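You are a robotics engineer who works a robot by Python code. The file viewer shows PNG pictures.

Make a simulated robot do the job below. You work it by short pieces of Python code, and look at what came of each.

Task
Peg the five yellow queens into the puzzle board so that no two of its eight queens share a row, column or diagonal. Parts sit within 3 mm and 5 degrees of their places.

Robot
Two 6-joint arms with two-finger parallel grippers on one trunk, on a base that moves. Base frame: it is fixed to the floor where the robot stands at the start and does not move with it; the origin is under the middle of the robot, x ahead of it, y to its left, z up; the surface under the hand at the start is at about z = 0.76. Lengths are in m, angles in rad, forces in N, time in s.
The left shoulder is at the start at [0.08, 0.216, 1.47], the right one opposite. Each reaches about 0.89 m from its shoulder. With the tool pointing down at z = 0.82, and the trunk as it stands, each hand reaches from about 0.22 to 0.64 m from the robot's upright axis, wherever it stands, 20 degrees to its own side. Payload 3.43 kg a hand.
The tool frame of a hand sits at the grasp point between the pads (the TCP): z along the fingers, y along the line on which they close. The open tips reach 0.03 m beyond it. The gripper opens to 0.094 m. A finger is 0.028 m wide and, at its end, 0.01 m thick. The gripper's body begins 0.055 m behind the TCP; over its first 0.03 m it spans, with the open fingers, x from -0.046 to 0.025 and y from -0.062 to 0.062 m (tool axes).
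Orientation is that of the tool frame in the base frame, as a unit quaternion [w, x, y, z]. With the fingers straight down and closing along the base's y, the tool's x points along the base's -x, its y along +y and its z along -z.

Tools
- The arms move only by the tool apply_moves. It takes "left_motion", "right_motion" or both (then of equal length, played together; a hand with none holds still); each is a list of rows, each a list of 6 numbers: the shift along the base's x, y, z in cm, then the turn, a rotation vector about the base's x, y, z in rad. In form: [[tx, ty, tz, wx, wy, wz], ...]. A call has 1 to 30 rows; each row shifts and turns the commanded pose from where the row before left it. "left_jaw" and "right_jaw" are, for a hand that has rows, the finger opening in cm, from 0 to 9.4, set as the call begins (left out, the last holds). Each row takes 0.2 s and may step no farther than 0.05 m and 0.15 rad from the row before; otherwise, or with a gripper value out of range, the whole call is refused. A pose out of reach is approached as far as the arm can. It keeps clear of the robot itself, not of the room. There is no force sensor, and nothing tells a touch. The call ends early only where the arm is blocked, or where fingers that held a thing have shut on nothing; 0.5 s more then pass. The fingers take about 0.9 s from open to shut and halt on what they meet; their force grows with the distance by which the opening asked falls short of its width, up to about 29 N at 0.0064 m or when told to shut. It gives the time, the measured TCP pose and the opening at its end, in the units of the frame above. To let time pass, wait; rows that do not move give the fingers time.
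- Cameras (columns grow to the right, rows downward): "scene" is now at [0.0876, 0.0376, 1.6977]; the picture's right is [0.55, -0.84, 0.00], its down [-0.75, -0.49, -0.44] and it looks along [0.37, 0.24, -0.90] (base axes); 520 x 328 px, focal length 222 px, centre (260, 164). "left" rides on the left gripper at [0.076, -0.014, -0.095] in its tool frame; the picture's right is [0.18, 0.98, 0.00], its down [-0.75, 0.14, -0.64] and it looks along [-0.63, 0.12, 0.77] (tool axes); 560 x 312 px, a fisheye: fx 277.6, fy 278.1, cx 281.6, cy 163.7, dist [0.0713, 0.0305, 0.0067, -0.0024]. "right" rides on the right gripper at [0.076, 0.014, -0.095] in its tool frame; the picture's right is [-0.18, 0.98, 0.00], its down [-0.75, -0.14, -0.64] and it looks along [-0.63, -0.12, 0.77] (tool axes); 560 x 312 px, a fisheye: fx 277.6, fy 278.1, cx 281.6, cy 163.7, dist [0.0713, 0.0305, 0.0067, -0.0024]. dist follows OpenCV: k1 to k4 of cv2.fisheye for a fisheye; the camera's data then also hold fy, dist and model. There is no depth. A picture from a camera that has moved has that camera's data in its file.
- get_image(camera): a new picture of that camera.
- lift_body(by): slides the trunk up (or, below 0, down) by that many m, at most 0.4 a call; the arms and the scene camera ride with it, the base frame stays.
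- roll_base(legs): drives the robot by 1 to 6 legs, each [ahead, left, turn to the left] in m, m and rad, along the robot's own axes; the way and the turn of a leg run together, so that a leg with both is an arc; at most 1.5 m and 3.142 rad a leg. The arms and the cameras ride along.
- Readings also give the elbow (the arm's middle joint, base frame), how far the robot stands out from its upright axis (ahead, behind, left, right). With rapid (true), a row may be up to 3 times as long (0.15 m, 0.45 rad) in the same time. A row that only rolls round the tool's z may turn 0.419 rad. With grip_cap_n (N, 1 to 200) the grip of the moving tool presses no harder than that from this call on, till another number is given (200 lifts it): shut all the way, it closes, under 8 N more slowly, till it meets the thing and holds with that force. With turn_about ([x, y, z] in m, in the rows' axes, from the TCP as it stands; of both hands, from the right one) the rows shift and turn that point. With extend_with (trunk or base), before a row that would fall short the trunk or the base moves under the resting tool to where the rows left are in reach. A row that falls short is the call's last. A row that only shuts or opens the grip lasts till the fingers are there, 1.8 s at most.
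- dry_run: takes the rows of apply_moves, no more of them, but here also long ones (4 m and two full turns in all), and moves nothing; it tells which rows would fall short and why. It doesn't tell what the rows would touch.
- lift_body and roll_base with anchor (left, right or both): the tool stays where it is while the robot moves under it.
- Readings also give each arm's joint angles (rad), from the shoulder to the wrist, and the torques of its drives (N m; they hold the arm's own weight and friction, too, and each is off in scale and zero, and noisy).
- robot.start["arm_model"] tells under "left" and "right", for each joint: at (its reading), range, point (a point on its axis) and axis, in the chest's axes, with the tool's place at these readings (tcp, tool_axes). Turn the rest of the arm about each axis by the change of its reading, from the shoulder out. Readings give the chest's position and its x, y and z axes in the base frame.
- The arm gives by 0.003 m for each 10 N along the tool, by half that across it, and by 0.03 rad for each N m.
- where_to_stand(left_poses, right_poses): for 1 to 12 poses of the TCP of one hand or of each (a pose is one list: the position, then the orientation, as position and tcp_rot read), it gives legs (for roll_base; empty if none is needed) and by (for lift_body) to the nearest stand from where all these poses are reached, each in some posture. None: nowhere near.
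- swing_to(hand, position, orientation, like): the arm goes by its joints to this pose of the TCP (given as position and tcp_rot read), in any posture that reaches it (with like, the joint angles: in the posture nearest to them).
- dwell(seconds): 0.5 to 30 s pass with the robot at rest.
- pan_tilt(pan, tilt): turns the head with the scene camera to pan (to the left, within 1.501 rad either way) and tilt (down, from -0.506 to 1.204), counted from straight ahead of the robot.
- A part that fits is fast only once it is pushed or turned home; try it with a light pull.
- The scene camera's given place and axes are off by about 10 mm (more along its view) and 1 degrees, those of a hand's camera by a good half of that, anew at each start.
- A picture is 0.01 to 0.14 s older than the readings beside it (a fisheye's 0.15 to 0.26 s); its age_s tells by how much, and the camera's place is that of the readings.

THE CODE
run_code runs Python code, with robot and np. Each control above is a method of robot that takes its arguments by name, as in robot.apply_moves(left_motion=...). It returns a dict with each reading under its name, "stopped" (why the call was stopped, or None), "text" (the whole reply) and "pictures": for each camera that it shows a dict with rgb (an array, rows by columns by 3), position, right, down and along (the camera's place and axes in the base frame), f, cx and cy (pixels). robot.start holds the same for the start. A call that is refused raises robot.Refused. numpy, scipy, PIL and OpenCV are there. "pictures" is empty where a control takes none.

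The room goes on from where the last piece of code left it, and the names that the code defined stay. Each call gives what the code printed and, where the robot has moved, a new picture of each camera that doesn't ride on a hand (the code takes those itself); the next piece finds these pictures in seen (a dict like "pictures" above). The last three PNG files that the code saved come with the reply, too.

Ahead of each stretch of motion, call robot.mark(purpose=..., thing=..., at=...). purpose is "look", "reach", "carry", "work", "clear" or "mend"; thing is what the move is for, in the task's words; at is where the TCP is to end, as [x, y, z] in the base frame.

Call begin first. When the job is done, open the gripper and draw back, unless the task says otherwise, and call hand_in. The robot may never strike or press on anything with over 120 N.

Request:
begin()

```text
The code runs in /workdir/runs/start0.
clock: 0.0
left_position: [0.3166, 0.4246, 0.9833]
left_tcp_rot: [0.0, 0.001, 1.0, 0.0]
left_opening: 0.0941
left_joint angles: [0.721, -0.084, 0.0, 2.037, 0.0, -1.951, -0.721]
left_joint torques: [0.12, 6.75, -0.23, 6.75, 0.01, -0.06, -0.05]
left_elbow: [0.083, 0.2213, 1.1079]
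right_position: [0.4601, 0.0085, 1.0215]
right_tcp_rot: [0.0, 0.0, 1.0, 0.0]
right_opening: 0.094
right_joint angles: [-0.536, 0.284, 0.0, 1.703, 0.0, -1.988, 0.536]
right_joint torques: [2.6, 16.73, -0.1, 9.22, 0.03, -0.1, 0.22]
right_elbow: [0.1997, -0.1474, 1.1332]
trunk travel left (down, up): [-0.802, 0.038]
robot x, y, heading: [-0.0003, 0.0002, 0.0]
stands out: [0.514, 0.332, 0.486, 0.311]
chest position: [0.0009, -0.0005, 1.4696]
chest axes: [[1.0, 0.0, -0.0002], [0.0, 1.0, -0.0001], [0.0002, 0.0001, 1.0]]
head pan, tilt: [0.578, 1.117]
at 0 s; pictures: scene
```

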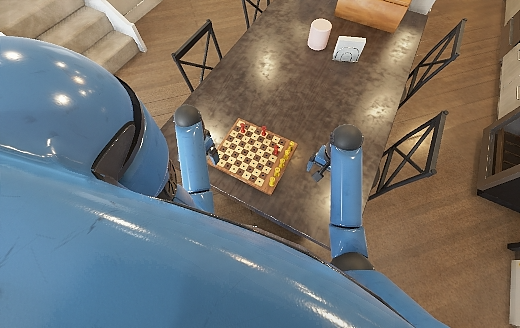

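```python
from PIL import Image
import cv2
print(robot.start.keys())
print(robot.start['arm_model'])
P={}
for c in ['scene','left','right']:
    r=robot.get_image(camera=c)
    p=r['pictures'][c]; P[c]=p
    print(c,{k:v for k,v in p.items() if k!='rgb'})
im=Image.fromarray(P['scene']['rgb']).crop((190,100,330,210)).resize((1120,880),Image.LANCZOS); im.save('s.png')
for c in ['left','right']:
    Image.fromarray(P[c]['rgb']).resize((1120,624),Image.LANCZOS).save(c+'.png')
```

```text
dict_keys(['stopped', 'text', 'clock', 'left_position', 'left_tcp_rot', 'left_opening', 'left_joint angles', 'left_joint torques', 'left_elbow', 'right_position', 'right_tcp_rot', 'right_opening', 'right_joint angles', 'right_joint torques', 'right_elbow', 'trunk travel left (down, up)', 'robot x, y, heading', 'stands out', 'chest position', 'chest axes', 'head pan, tilt', 'pictures', 'arm_model'])
{'left': {'at': [0.72082, -0.08447, 0.0, 2.03593, -0.00052, -1.95093, -0.72117], 'range': [[-1.8675, 1.8675], [-1.15192, 2.16421], [0.0, 0.0], [0.03491, 2.56563], [-2.86234, 2.86234], [-2.00713, 2.00713], [-3.00197, 3.00197]], 'point': [[0.0797, 0.2155, 0.1021], [0.0797, 0.2155, 0.0002], [0.0729, 0.2095, -0.1081], [0.0845, 0.2197, -0.364], [0.1658, 0.291, -0.3606], [0.3164, 0.4234, -0.2803], [0.3164, 0.4234, -0.3503]], 'axis': [[-0.0002, -0.0001, 1.0], [0.66, -0.7513, 0.0001], [0.0, 0.0, 0.0], [0.66, -0.7513, 0.0001], [-0.6974, -0.6127, -0.3717], [0.6602, -0.7511, -0.0005], [-0.0003, -0.0009, 1.0]], 'slides': [False, False, False, False, False, False, False], 'tcp': [0.3164, 0.4235, -0.4853], 'tool_axes': [[-1.0, 0.0002, -0.0003], [0.0002, 1.0, 0.0009], [0.0003, 0.0009, -1.0]]}, 'right': {'at': [-0.53512, 0.28431, 0.0, 1.70414, 0.0, -1.98863, 0.53512], 'range': [[-1.8675, 1.8675], [-1.15192, 2.16421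], [0.0, 0.0], [0.03491, 2.56563], [-2.86234, 2.86234], [-2.00713, 2.00713], [-3.00197, 3.00197]], 'point': [[0.0797, -0.2158, 0.1021], [0.0797, -0.2158, 0.0002], [0.106, -0.2002, -0.1042], [0.1978, -0.1458, -0.3373], [0.2906, -0.0907, -0.3299], [0.4604, 0.0099, -0.2422], [0.4604, 0.0099, -0.3122]], 'axis': [[0.0002, 0.0001, -1.0], [0.5099, -0.8602, 0.0], [0.0, 0.0, 0.0], [0.5099, -0.8602, 0.0], [0.7862, 0.466, 0.4058], [0.5099, -0.8602, 0.0001], [0.0002, 0.0, -1.0]], 'slides': [False, False, False, False, False, False, False], 'tcp': [0.4604, 0.0099, -0.4472], 'tool_axes': [[-1.0, 0.0, -0.0002], [0.0, 1.0, 0.0], [0.0002, 0.0, -1.0]]}}
scene {'position': array([0.0876, 0.0376, 1.6977]), 'right': array([ 0.5464, -0.8375,  0.    ]), 'down': array([-0.7529, -0.4912, -0.438 ]), 'along': array([ 0.3668,  0.2394, -0.899 ]), 'f': 222.4, 'cx': 260.0, 'cy': 164.0, 'age_s': 0.038}
left {'position': array([0.2416, 0.4087, 1.0785]), 'right': array([-1.833e-01,  9.830e-01, -4.000e-04]), 'down': array([0.754 , 0.1408, 0.6415]), 'along': array([ 0.6308,  0.1173, -0.7671]), 'f': 277.6, 'cx': 281.6, 'cy': 163.7, 'fy': 278.1, 'dist': array([ 0.0713,  0.0305,  0.0067, -0.0024]), 'model': 'fisheye', 'age_s': 0.237}
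right {'position': array([0.3845, 0.0243, 1.1171]), 'right': array([ 1.841e-01,  9.829e-01, -2.000e-04]), 'down': array([ 0.7543, -0.1412,  0.6412]), 'along': array([ 0.6302, -0.1182, -0.7674]), 'f': 277.6, 'cx': 281.6, 'cy': 163.7, 'fy': 278.1, 'dist': array([ 0.0713,  0.0305,  0.0067, -0.0024]), 'model': 'fisheye', 'age_s': 0.199}
at 0 s; pictures: s.png, left.png, right.png
```

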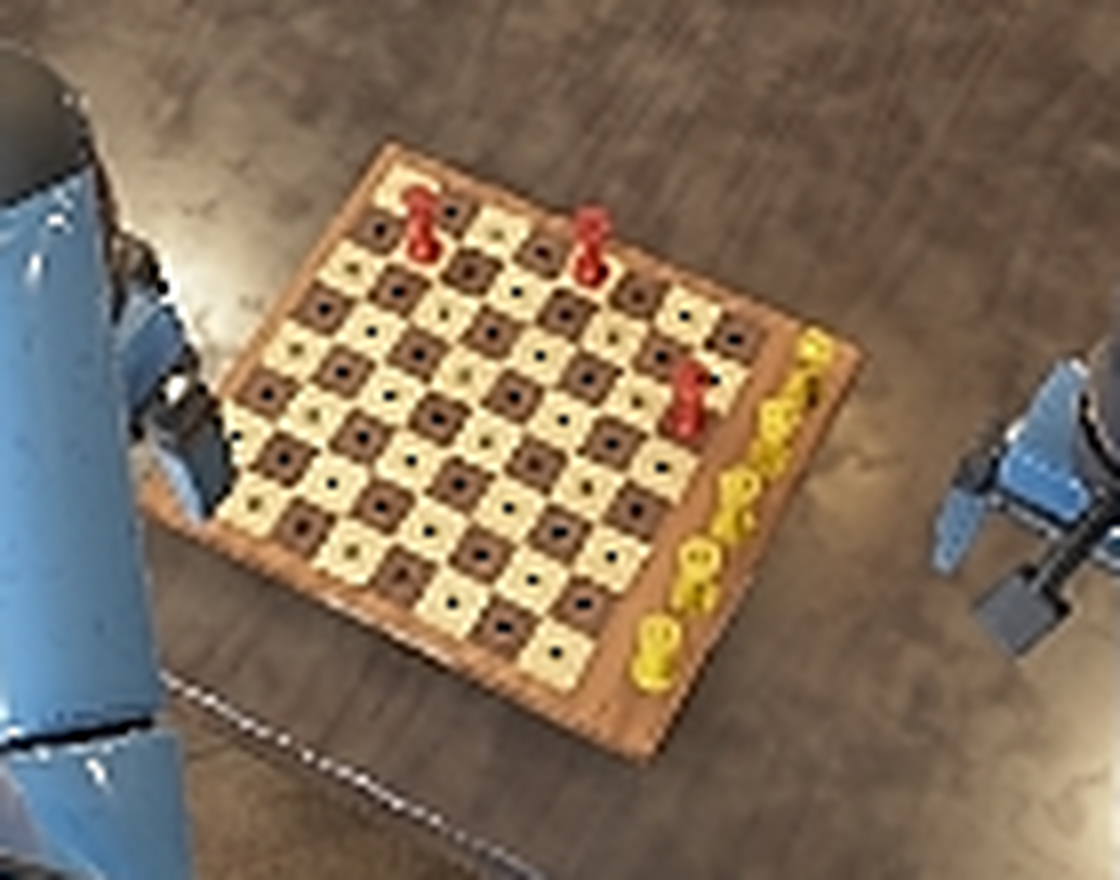

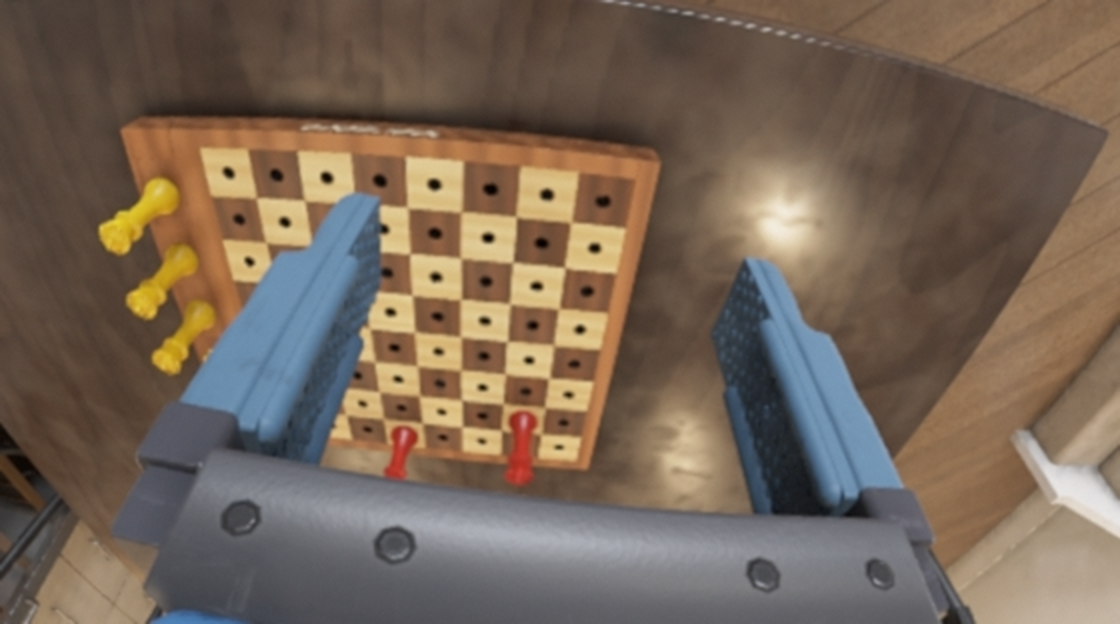

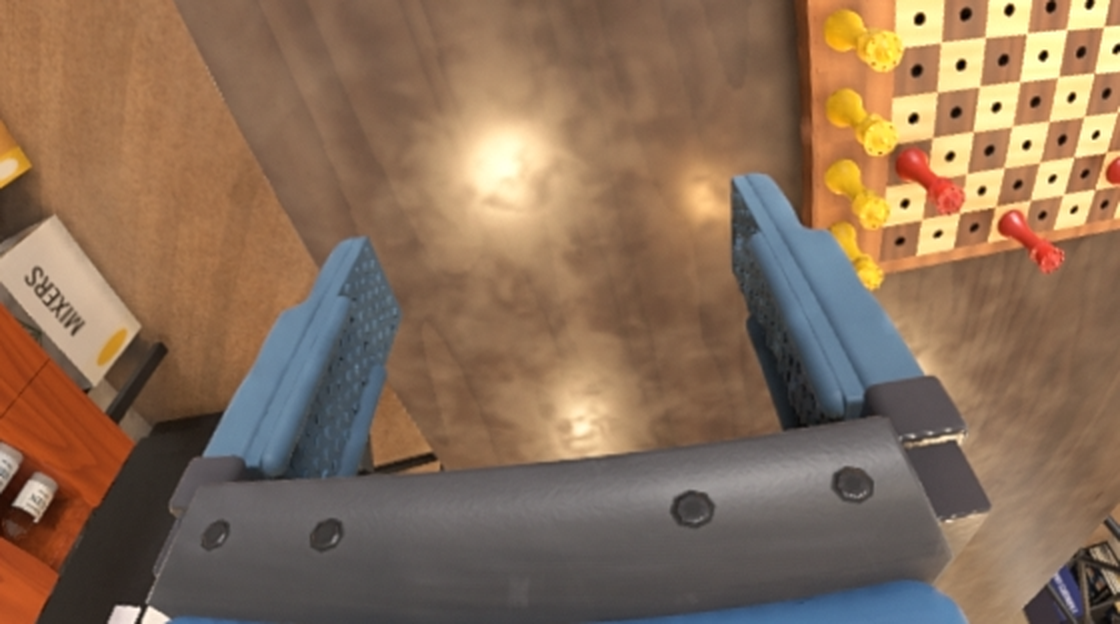

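```python
import itertools
from scipy.optimize import least_squares
from scipy.spatial.transform import Rotation as Rot
from scipy import ndimage as ndi
reds={5:0,7:3,6:6}
sols=[p for p in itertools.permutations(range(8)) if all(p[i]==j for i,j in reds.items()) and len({i+p[i] for i in range(8)})==8 and len({i-p[i] for i in range(8)})==8]
print(sols)
def camR(p):
    R=np.stack([p['right'],p['down'],p['along']],1); u,s,vt=np.linalg.svd(R); return u@vt
def projc(p,Xc):
    Xc=np.atleast_2d(Xc)
    if p.get('model')=='fisheye':
        r=np.hypot(Xc[:,0],Xc[:,1]); th=np.arctan2(r,Xc[:,2]); k=p['dist']
        td=th*(1+k[0]*th**2+k[1]*th**4+k[2]*th**6+k[3]*th**8); s=td/np.maximum(r,1e-12)
        return np.stack([p['f']*Xc[:,0]*s+p['cx'],p['fy']*Xc[:,1]*s+p['cy']],1)
    return np.stack([p['f']*Xc[:,0]/Xc[:,2]+p['cx'],p['f']*Xc[:,1]/Xc[:,2]+p['cy']],1)
def proj(p,X): return projc(p,(np.atleast_2d(X)-p['position'])@camR(p))
def rayc(p,uv):
    uv=np.atleast_2d(np.array(uv,float))
    x=(uv[:,0]-p['cx'])/p['f']; y=(uv[:,1]-p['cy'])/p.get('fy',p['f'])
    if p.get('model')=='fisheye':
        td=np.hypot(x,y); th=td.copy(); k=p['dist']
        for _ in range(30):
            f=th*(1+k[0]*th**2+k[1]*th**4+k[2]*th**6+k[3]*th**8)-td
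            th-=f/(1+3*k[0]*th**2+5*k[1]*th**4+7*k[2]*th**6+9*k[3]*th**8)
        s=np.sin(th)/np.maximum(td,1e-12); return np.stack([x*s,y*s,np.cos(th)],1)
    d=np.stack([x,y,np.ones_like(x)],1); return d/np.linalg.norm(d,axis=1)[:,None]
def ray(p,uv): return rayc(p,uv)@camR(p).T
def hit(p,uv,z):
    d=ray(p,uv); return p['position']+d*((z-p['position'][2])/d[:,2])[:,None]
for z in [0.76,0.775,0.79]:
    print(z)
    print(hit(P['scene'],np.array([[555,652],[735,338],[253,503],[380,231]])/8+[190,100],z).round(4))
    print(hit(P['left'],np.array([[228,173],[547,195],[563,422]])/2,z).round(4))
    print(hit(P['right'],np.array([[900,241]])/2,z).round(4))
Image.fromarray(P['left']['rgb']).crop((30,40,350,260)).resize((1280,880),Image.LANCZOS).save('left.png')
Image.fromarray(P['right']['rgb']).crop((380,0,560,160)).resize((1080,960),Image.LANCZOS).save('right.png')
```

```text
[(2, 5, 1, 4, 7, 0, 6, 3)]
0.76
[[0.395  0.2416 0.76  ]
 [0.6289 0.2622 0.76  ]
 [0.3766 0.4416 0.76  ]
 [0.574  0.4915 0.76  ]]
[[0.4127 0.2129 0.76  ]
 [0.3984 0.4274 0.76  ]
 [0.61   0.4771 0.76  ]]
[[0.6383 0.2553 0.76  ]]
0.775
[[0.3901 0.2383 0.775 ]
 [0.6202 0.2586 0.775 ]
 [0.3719 0.4351 0.775 ]
 [0.5662 0.4842 0.775 ]]
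[[0.4047 0.2221 0.775 ]
 [0.391  0.4265 0.775 ]
 [0.5926 0.4739 0.775 ]]
[[0.6277 0.2456 0.775 ]]
0.79
[[0.3852 0.2351 0.79  ]
 [0.6116 0.255  0.79  ]
 [0.3673 0.4287 0.79  ]
 [0.5585 0.477  0.79  ]]
[[0.3966 0.2314 0.79  ]
 [0.3836 0.4256 0.79  ]
 [0.5753 0.4706 0.79  ]]
[[0.617  0.2359 0.79  ]]
at 0 s; pictures: left.png, right.png
```

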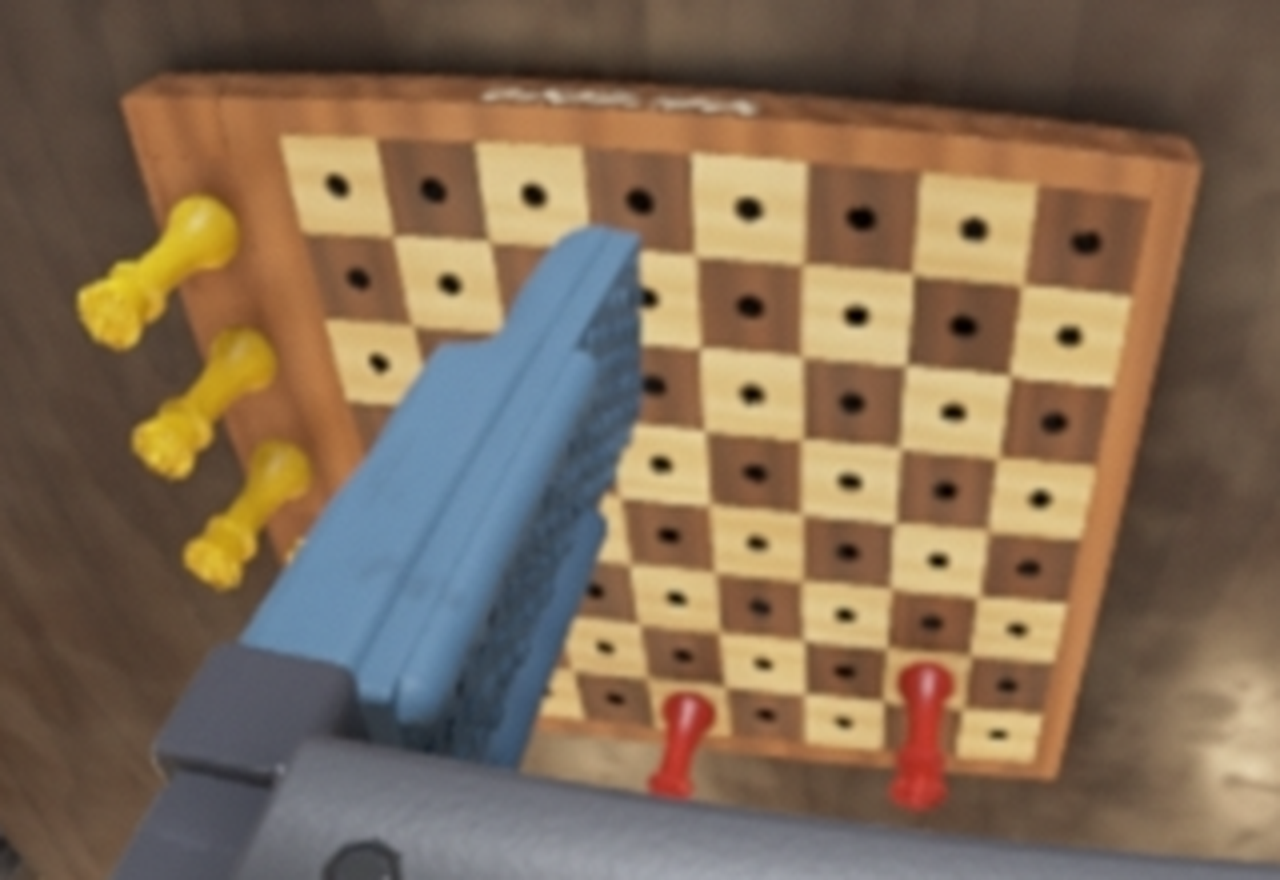

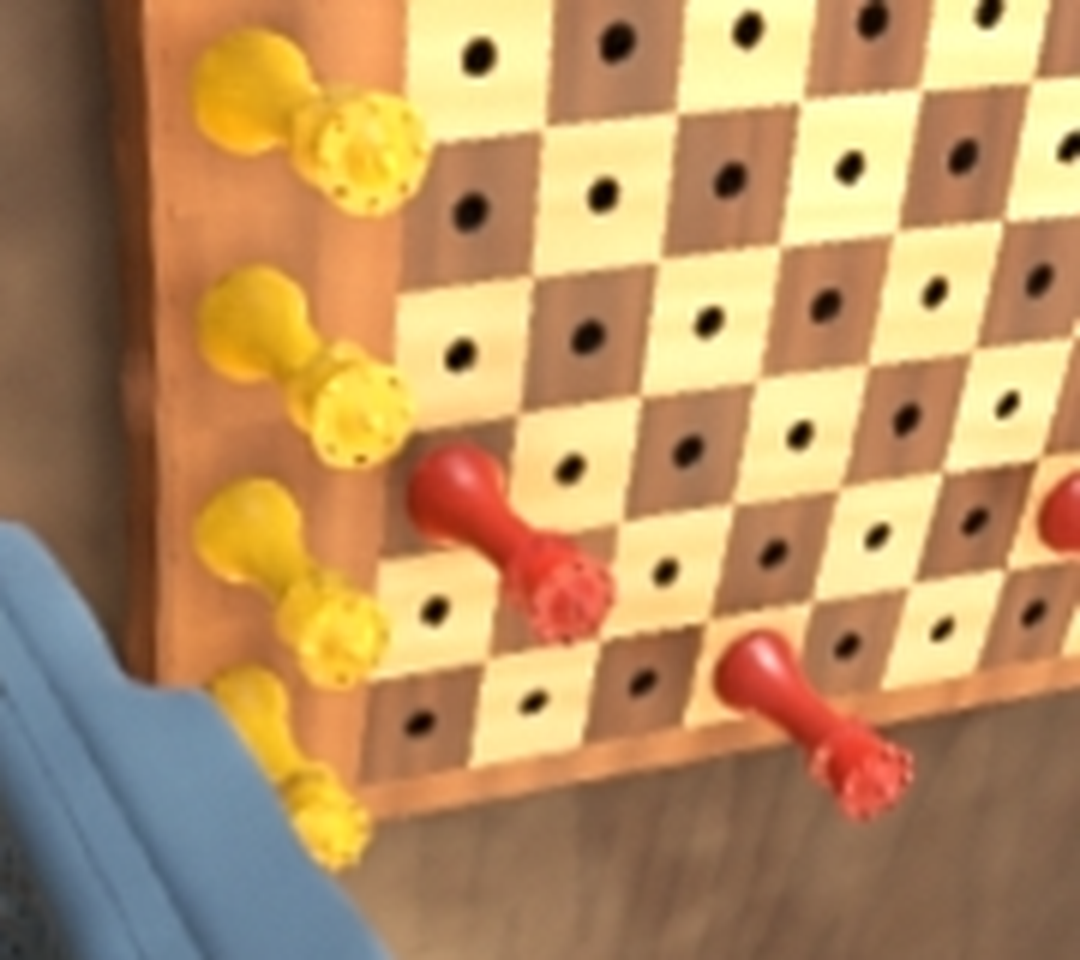

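```python
def bw(b,ij,h=0):
    ij=np.atleast_2d(np.array(ij,float)); c,s=np.cos(b[3]),np.sin(b[3])
    return np.stack([b[0]+b[4]*(c*ij[:,0]-s*ij[:,1]),b[1]+b[4]*(s*ij[:,0]+c*ij[:,1]),b[2]+h+0*ij[:,0]],1)
def homog(p,ij,uv):
    d=rayc(p,uv); H,_=cv2.findHomography(np.array(ij,float),d[:,:2]/d[:,2:],0); return H
def hproj(p,H,ij):
    ij=np.atleast_2d(np.array(ij,float)); q=np.c_[ij,np.ones(len(ij))]@H.T; q=q/q[:,2:]; return projc(p,q)
def holefit(p,fn,ij,rr=0.3):
    # rectified patch about the hole, dark blob's centre
    g=p['rgb'][:,:,0].astype(float); c=np.array(ij,float)
    t=np.linspace(-rr,rr,31); A,B=np.meshgrid(t,t,indexing='ij'); R=np.hypot(A,B)
    for it in range(4):
        uv=fn(np.c_[A.ravel()+c[0],B.ravel()+c[1]])
        ok=(uv[:,0]>=0)&(uv[:,0]<=g.shape[1]-1)&(uv[:,1]>=0)&(uv[:,1]<=g.shape[0]-1)
        if not ok[R.ravel()<rr*0.8].all(): return None
        v=ndi.map_coordinates(g,[uv[:,1],uv[:,0]],order=1,mode='nearest').reshape(A.shape)
        ring=v[(R>rr*0.8)&(R<rr)]; bg=np.median(ring)
        w=np.clip(bg-v-0.25*(bg-v[R<rr].min()),0,None)*(R<rr*0.9)
        if w.sum()<=0: return None
        c=c+np.array([(w*A).sum(),(w*B).sum()])/w.sum()
    if v.min()>0.6*bg or ring.std()>0.09*bg or np.linalg.norm(c-ij)>0.25: return None
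    col=np.array([ndi.map_coordinates(p['rgb'][:,:,k].astype(float),[uv[:,1],uv[:,0]],order=1,mode='nearest').reshape(A.shape)[(R>rr*0.8)&(R<rr)].mean() for k in range(3)])
    if col[2]>col[0] or col[1]<0.5*col[0]: return None
    return fn(c)[0]
def detect(p,H):
    for it in range(2):
        out={}
        for i in range(8):
            for j in range(8):
                if reds.get(i)==j: continue
                u=holefit(p,lambda q:hproj(p,H,q),(i,j))
                if u is not None: out[(i,j)]=u
        ij=np.array(list(out)); uv=np.array(list(out.values()))
        H=homog(p,ij,uv); e=np.linalg.norm(hproj(p,H,ij)-uv,axis=1)
        k=e<max(0.5,3*np.median(e)); ij,uv=ij[k],uv[k]; H=homog(p,ij,uv)
    e=np.linalg.norm(hproj(p,H,ij)-uv,axis=1)
    print(len(ij),'holes, rms',np.sqrt((e**2).mean()).round(3),e.max().round(2))
    return ij,uv,H
D={}
D['left']=detect(P['left'],homog(P['left'],[(0,0),(0,7),(7,7),(7,2),(2,0)],(np.array([[337,185],[1086,242],[997,734],[615,698],[379,362]])+.5)/4-.5+[30,40]))
D['right']=detect(P['right'],homog(P['right'],[(2,0),(7,0),(7,6),(2,3)],(np.array([[479,56],[420,723],[1034,612],[872,19]])+.5)/6-.5+[380,0]))
D['scene']=detect(P['scene'],homog(P['scene'],[(0,0),(7,0),(0,6),(6,7)],(np.array([[555,652],[735,338],[253,503],[380,231]])+.5)/8-.5+[190,100]))
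def res0(x):
    b=x[:5]; r=[]
    for n,c in enumerate(['left','right','scene']):
        p=P[c]; d=x[5+6*n:11+6*n]
        R=Rot.from_rotvec(d[3:]).as_matrix()@camR(p)
        r.append(((projc(p,(bw(b,D[c][0])-p['position']-d[:3])@R)-D[c][1])/0.2).ravel())
        s=1 if c=='scene' else 0.55
        r.append(d[:3]/(0.007*s)); r.append(d[3:]/(0.012*s))
    return np.concatenate(r)
s=least_squares(res0,np.r_[0.395,0.23,0.785,0.07,0.032,np.zeros(18)])
print(s.x[:5].round(4)); print(s.x[5:].reshape(3,6).round(4)); print(np.sqrt(np.diag(np.linalg.inv(s.jac.T@s.jac)))[:5].round(4))
x0=s.x.copy(); b=x0[:5].copy()
```

```text
43 holes, rms 0.15 0.39
29 holes, rms 0.091 0.22
57 holes, rms 0.154 0.34
[0.3958 0.2267 0.7855 0.066  0.0327]
[[-0.0017 -0.0019 -0.0015 -0.0017  0.0004 -0.0008]
 [ 0.0009  0.0033  0.0004 -0.0052 -0.0107  0.0043]
 [ 0.0025 -0.0045  0.0037 -0.0006 -0.0001 -0.0243]]
[0.0028 0.0026 0.0043 0.0041 0.0003]
at 0 s; pictures: none, as the robot has not moved
```

```python
def adj(p,d):
    q=dict(p); R=Rot.from_rotvec(d[3:]).as_matrix()@camR(p); q['position']=p['position']+d[:3]; q['right'],q['down'],q['along']=R.T; return q
PA={c:adj(P[c],x0[5+6*n:11+6*n]) for n,c in enumerate(['left','right','scene'])}
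def wb(b,X):
    X=np.atleast_2d(X)-b[:3]; c,s=np.cos(b[3]),np.sin(b[3])
    return np.stack([(c*X[:,0]+s*X[:,1])/b[4],(-s*X[:,0]+c*X[:,1])/b[4],X[:,2]],1)
def tri(obs):
    A=np.zeros((3,3)); y=np.zeros(3)
    for p,uv in obs:
        d=ray(p,uv)[0]; M=np.eye(3)-np.outer(d,d); A+=M; y+=M@p['position']
    return np.linalg.solve(A,y)
L=lambda u,v:(np.array([u,v])+.5)/4-.5+[30,40]
Rr=lambda u,v:(np.array([u,v])+.5)/6-.5+[380,0]
for name,l,r in [('q1 base',(243,360),(252,90)),('q1 head',(163,447),(370,153)),('q2 base',(280,471),(254,323)),('q2 head',(213,562),(358,412)),('red73',(688,714),(757,670))]:
    X=tri([(PA['left'],L(*l)),(PA['right'],Rr(*r))]); print(name,X.round(4),wb(b,X).round(3))
print(wb(b,hit(PA['left'],L(202,232),b[2]+0.003)).round(3))
print(wb(b,hit(PA['right'],[Rr(252,90),Rr(254,323),Rr(249,530),Rr(247,708),Rr(456,493),Rr(757,670)],b[2]+0.003)).round(3))
def avg(c,n=6):
    rs=[robot.get_image(camera=c) for _ in range(n)]
    p=dict(rs[-1]['pictures'][c]); p['rgb']=np.mean([r['pictures'][c]['rgb'].astype(float) for r in rs],0).round().astype(np.uint8); return p,rs[-1]
r=robot.get_image(camera='left'); print(r.keys()); print(r['text'])
Image.fromarray(P['left']['rgb']).crop((40,80,130,200)).resize((900,1200),Image.BICUBIC).save('a.png')
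Image.fromarray(P['left']['rgb']).crop((180,195,290,255)).resize((1100,600),Image.BICUBIC).save('b.png')
Image.fromarray(P['right']['rgb']).crop((440,65,545,145)).resize((1260,960),Image.BICUBIC).save('c.png')
```

```text
q1 base [0.4645 0.1792 0.7892] [[ 2.001 -1.588  0.004]]
q1 head [0.4644 0.1787 0.8393] [[ 1.995 -1.604  0.054]]
q2 base [0.5135 0.1823 0.7897] [[ 3.499 -1.591  0.004]]
q2 head [0.5135 0.1818 0.8391] [[ 3.498 -1.607  0.054]]
red73 [0.6173 0.3399 0.7897] [[6.981e+00 3.003e+00 4.000e-03]]
[[ 0.51  -1.622  0.003]]
[[ 2.000e+00 -1.582e+00  3.000e-03]
 [ 3.508e+00 -1.578e+00  3.000e-03]
 [ 5.014e+00 -1.582e+00  3.000e-03]
 [ 6.497e+00 -1.531e+00  3.000e-03]
 [ 4.994e+00  1.100e-02  3.000e-03]
 [ 7.007e+00  3.035e+00  3.000e-03]]
dict_keys(['stopped', 'text', 'taken', 'pictures'])
taken
at 0 s; pictures: a.png, b.png, c.png
```

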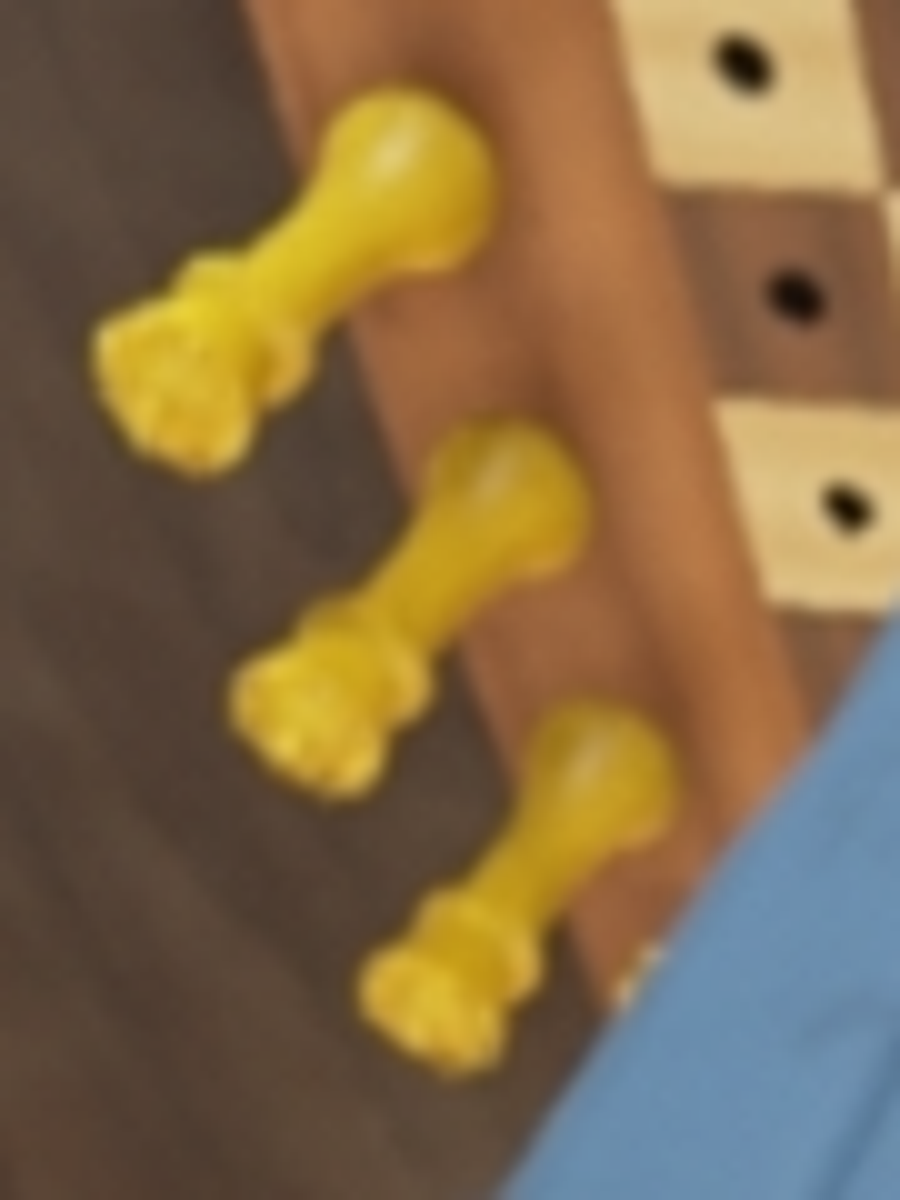

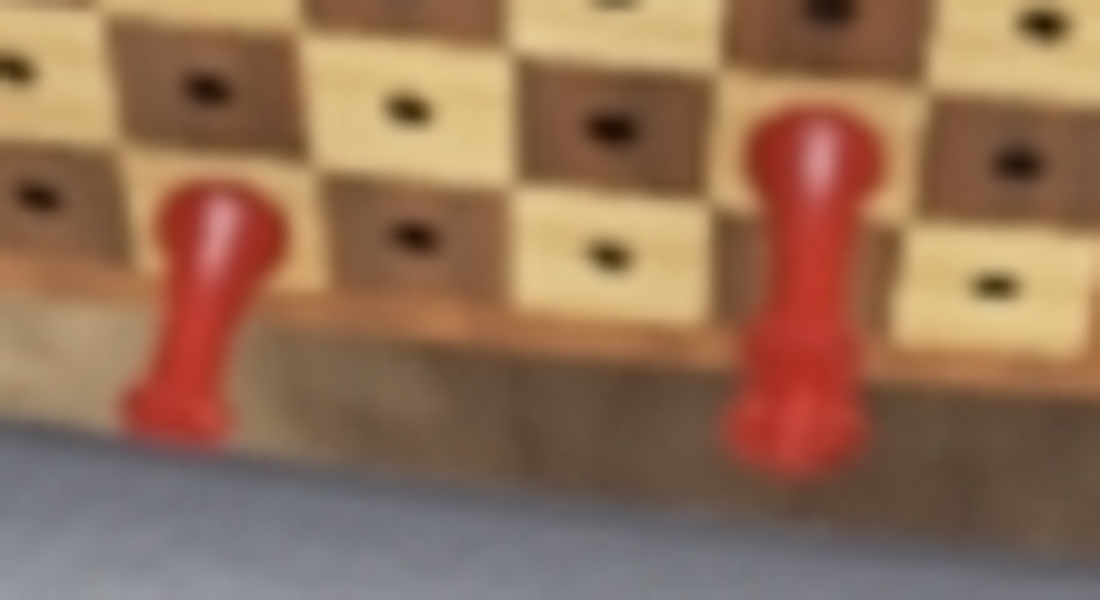

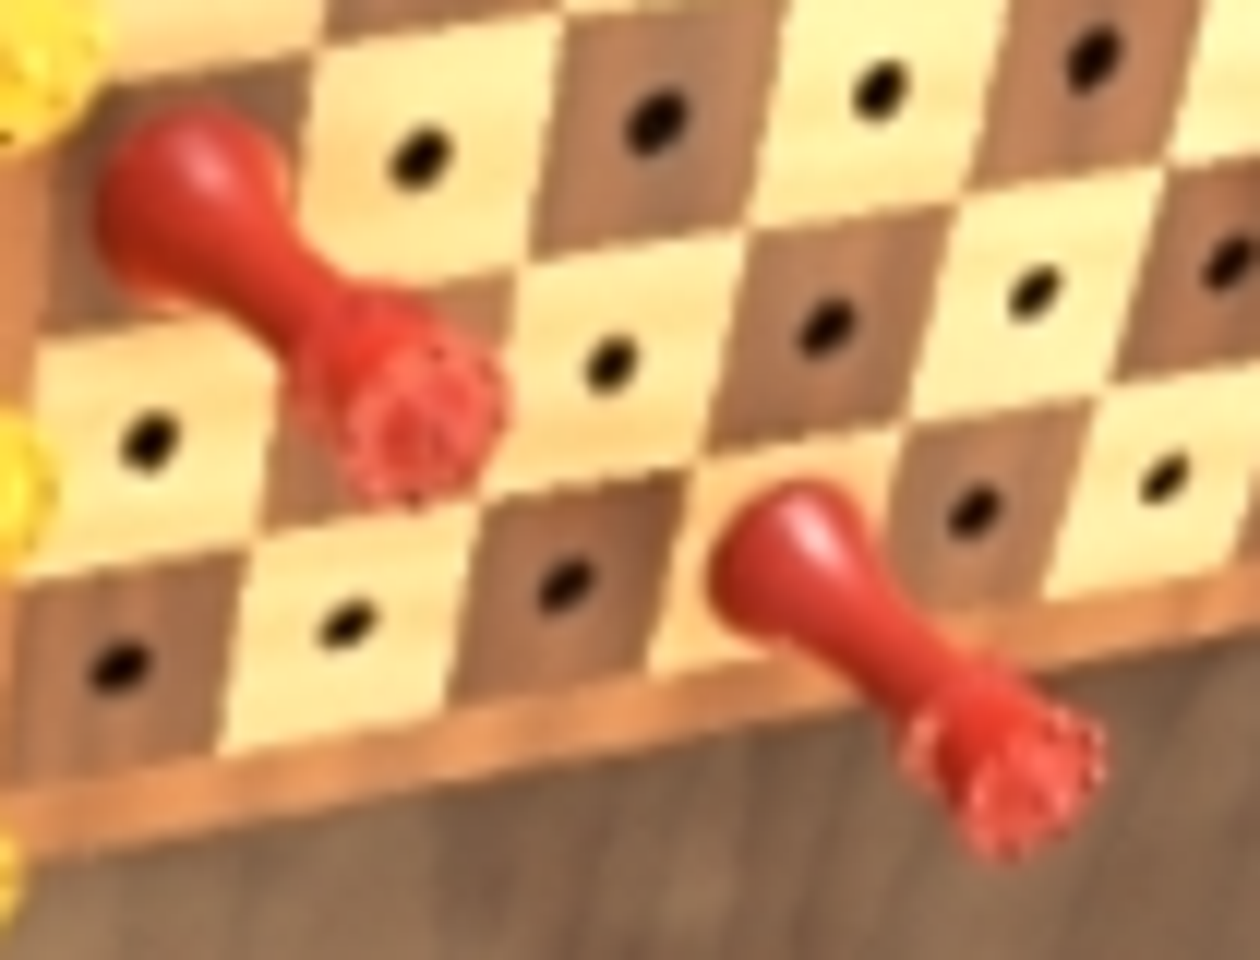

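```python
src=[(0.5+1.5*k,-1.6) for k in range(5)]
dst=[(0,2),(1,5),(2,1),(3,4),(4,7)]
cur=np.array(robot.start['left_position'])
pts=[]
for s_,d_ in zip(src,dst):
    pts+= [bw(b,s_,0.11)[0],bw(b,s_,0.045)[0],bw(b,s_,0.135)[0],bw(b,d_,0.135)[0],bw(b,d_,0.045)[0],bw(b,d_,0.11)[0]]
pts=np.array(pts); print(pts[1::3].round(4))
rows=np.c_[np.diff(np.vstack([cur,pts]),axis=0)*100,np.zeros((30,3))]
print(robot.dry_run(left_motion=rows.tolist())['text'])
p1=robot.get_image(camera='left')['pictures']['left']
print(np.abs(p1['rgb'].astype(float)-P['left']['rgb']).mean())
P0,_=avg('left',8)
Image.fromarray(P0['rgb']).crop((110,85,210,185)).resize((1000,1000),Image.BICUBIC).save('a.png')
Image.fromarray(P0['rgb']).crop((340,115,440,215)).resize((1000,1000),Image.BICUBIC).save('b.png')
```

```text
[[0.4156 0.1756 0.8305]
 [0.3915 0.2921 0.8305]
 [0.4645 0.1788 0.8305]
 [0.4177 0.3922 0.8305]
 [0.5135 0.1821 0.8305]
 [0.4589 0.2637 0.8305]
 [0.5625 0.1853 0.8305]
 [0.4851 0.3638 0.8305]
 [0.6115 0.1885 0.8305]
 [0.5113 0.4639 0.8305]]
every row is in reach
4.700707799145299
at 0 s; pictures: scene, a.png, b.png
```

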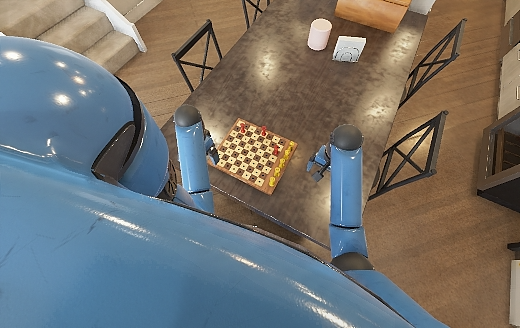

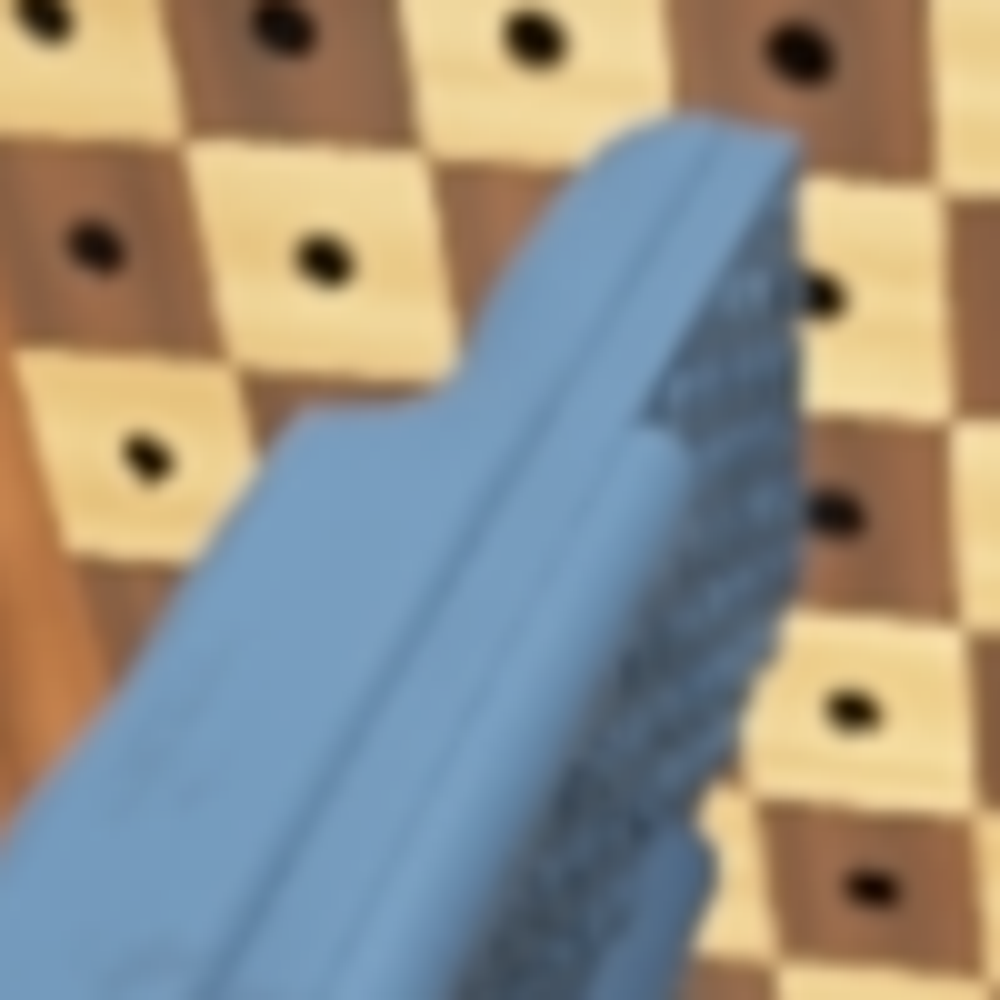

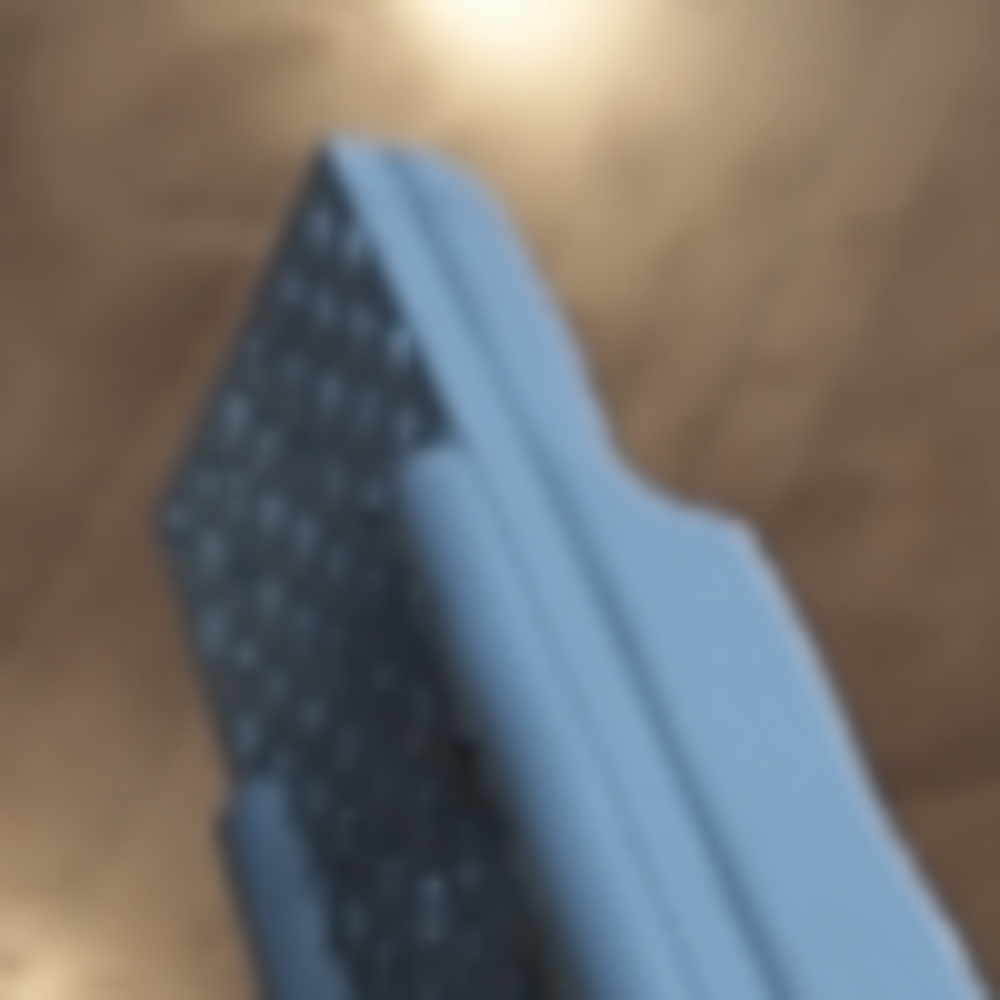

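```python
def q2R(q): return Rot.from_quat([q[1],q[2],q[3],q[0]]).as_matrix()
st=robot.start
def totool(p,r,hand='left'):
    R=q2R(r[hand+'_tcp_rot']); t=np.array(r[hand+'_position']); q=dict(p)
    q['position']=R.T@(p['position']-t); q['right'],q['down'],q['along']=(R.T@camR(p)).T; return q
T0=totool(P0,st); print(T0['position'],camR(T0).T, st['left_position'],st['left_tcp_rot'])
def hity(p,uv,y):
    d=ray(p,uv); return p['position']+d*((y-p['position'][1])/d[:,1])[:,None]
fa=(np.array([[803,136],[803,565],[640,425],[695,820]])+.5)/10-.5+[110,85]
fb=(np.array([[325,138],[155,520],[465,445],[290,785]])+.5)/10-.5+[340,115]
print(hity(T0,fa,-0.047).round(4)); print(hity(T0,fb,0.047).round(4))
```

```text
[ 0.07496805 -0.01604997 -0.0952    ] [[ 1.85249924e-01  9.82691364e-01  3.86234286e-04]
 [-7.53749164e-01  1.42343541e-01 -6.41560998e-01]
 [-6.30511430e-01  1.18558002e-01  7.67071924e-01]] [0.3166, 0.4246, 0.9833] [0.0, 0.001, 1.0, 0.0]
[[ 0.0134 -0.047   0.0167]
 [-0.0105 -0.047   0.0161]
 [ 0.0131 -0.047  -0.0072]
 [-0.0107 -0.047  -0.0034]]
[[ 0.0063  0.047   0.0295]
 [-0.0214  0.047   0.0294]
 [ 0.0062  0.047   0.003 ]
 [-0.0163  0.047   0.0024]]
at 0 s; pictures: none, as the robot has not moved
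```

```python
cmd=np.array(st['left_position'],float); last=st
LOG=[]
def path(wps,vmax=0.03,nmin=2):
    # rows along a polyline, eased in and out
    W=np.vstack([cmd]+[np.array(w,float) for w in wps]); s=np.r_[0,np.cumsum(np.linalg.norm(np.diff(W,axis=0),axis=1))]
    n=int(min(30,max(nmin,np.ceil(1.5*s[-1]/vmax)))); t=np.linspace(0,1,n+1); u=(3*t**2-2*t**3)*s[-1]
    Q=np.stack([np.interp(u,s,W[:,k]) for k in range(3)],1); return np.diff(Q,axis=0)
def go(wps,jaw=None,vmax=0.035,nmin=2,rot=None,**kw):
    global cmd,last
    d=path(wps,vmax,nmin); w=np.zeros((len(d),3))
    if rot is not None: w[:]=np.array(rot)/len(d)
    a=dict(left_motion=np.c_[d*100,w].tolist(),**kw)
    if jaw is not None: a['left_jaw']=jaw
    r=robot.apply_moves(**a); cmd=cmd+d.sum(0); last=r; LOG.append((cmd.copy(),r))
    print('stopped',r['stopped'],'cmd',cmd.round(4),'read',r['left_position'],r['left_tcp_rot'],'open',r['left_opening'],'tq',r['left_joint torques'],'chest',r['chest position'])
    return r
V=[dict(p=P0,r=st,cmd=cmd.copy())]
t=bw(b,src[0],0.113)[0]
robot.mark(purpose='reach',thing='first yellow queen',at=bw(b,src[0],0.055)[0].tolist())
r=go([t],jaw=4.0)
p,_=avg('left',8); V.append(dict(p=p,r=r,cmd=cmd.copy()))
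print(totool(p,r)['position'],p['position']-cmd, r['pictures'].keys())
Image.fromarray(p['rgb']).resize((1400,780),Image.BICUBIC).save('a.png')
pr,_=avg('right',4); Image.fromarray(pr['rgb']).resize((1120,624),Image.BICUBIC).save('b.png')
```

```text
stopped None cmd [0.4156 0.1756 0.8985] read [0.4142, 0.173, 0.8979] [-0.001, 0.001, 1.0, 0.001] open 0.0398 tq [0.5, 7.78, -0.29, 6.7, 0.1, 0.03, -0.07] chest [0.0009, -0.0006, 1.4696]
[ 0.07636252 -0.01486029 -0.0960772 ] [-0.07756202 -0.01748387  0.09562123] dict_keys([])
at 3 s; pictures: scene, a.png, b.png
```

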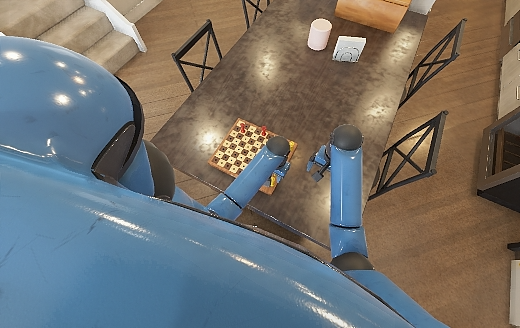

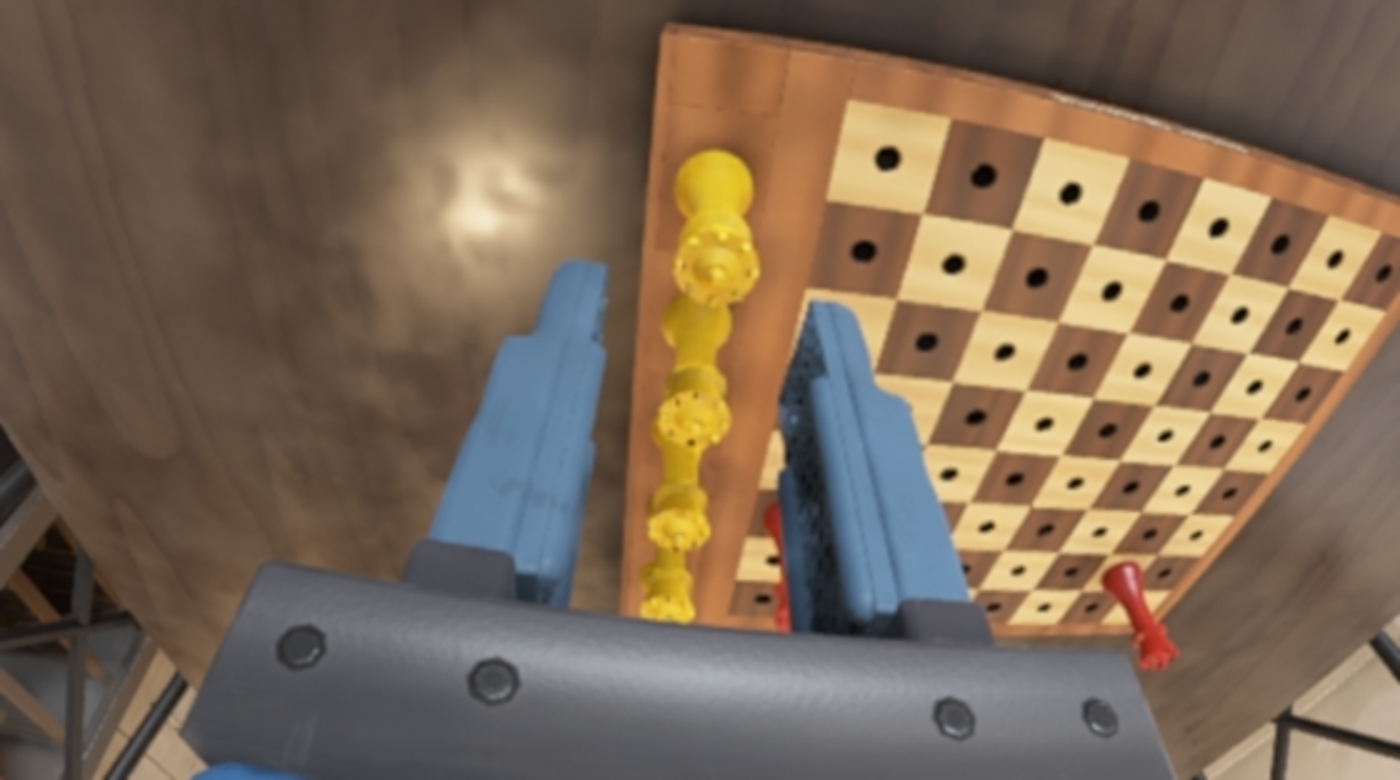

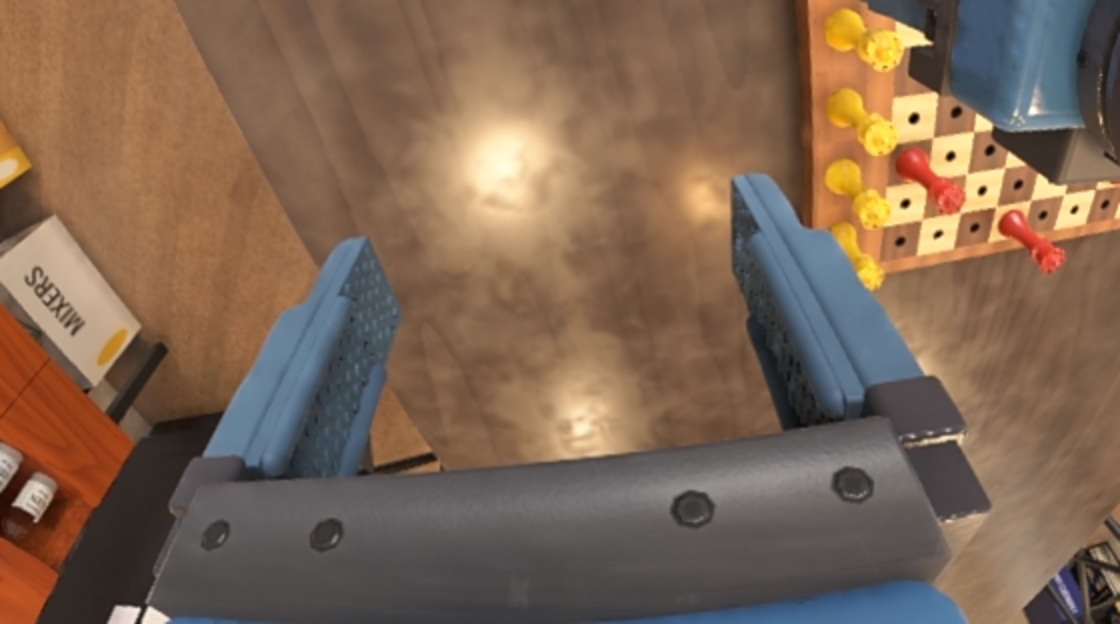

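```python
def pnp(p,ij,uv,b):
    R0=camR(p)
    f=lambda d:(projc(p,(bw(b,ij)-p['position']-d[:3])@(Rot.from_rotvec(d[3:]).as_matrix()@R0))-uv).ravel()
    s=least_squares(f,np.zeros(6),loss='soft_l1',f_scale=0.2,x_scale=0.001); return s.x,np.sqrt((s.fun**2).mean())
dl=x0[5:11].copy()
def locate(v,d0=None):
    p=v['p']; q=adj(p,dl if d0 is None else d0); ij=np.array([(i,j) for i in range(8) for j in range(8)]); uv=proj(q,bw(b,ij))
    k=(uv[:,0]>0)&(uv[:,0]<560)&(uv[:,1]>0)&(uv[:,1]<312)
    v['ij'],v['uv'],v['H']=detect(p,homog(p,ij[k],uv[k]))
    d,e=pnp(p,v['ij'],v['uv'],b); v['d']=d; v['pa']=adj(p,d); print('pnp',d.round(4),round(e,3)); return v
for v in V: locate(v)
Image.fromarray(V[1]['p']['rgb']).crop((200,50,370,200)).resize((1360,1200),Image.BICUBIC).save('a.png')
```

```text
43 holes, rms 0.151 0.38
pnp [-0.0017 -0.0019 -0.0015 -0.0018  0.0004 -0.0007] 0.108
45 holes, rms 0.135 0.36
pnp [-0.0017  0.0003 -0.0023 -0.0031  0.     -0.004 ] 0.102
at 3 s; pictures: a.png
```

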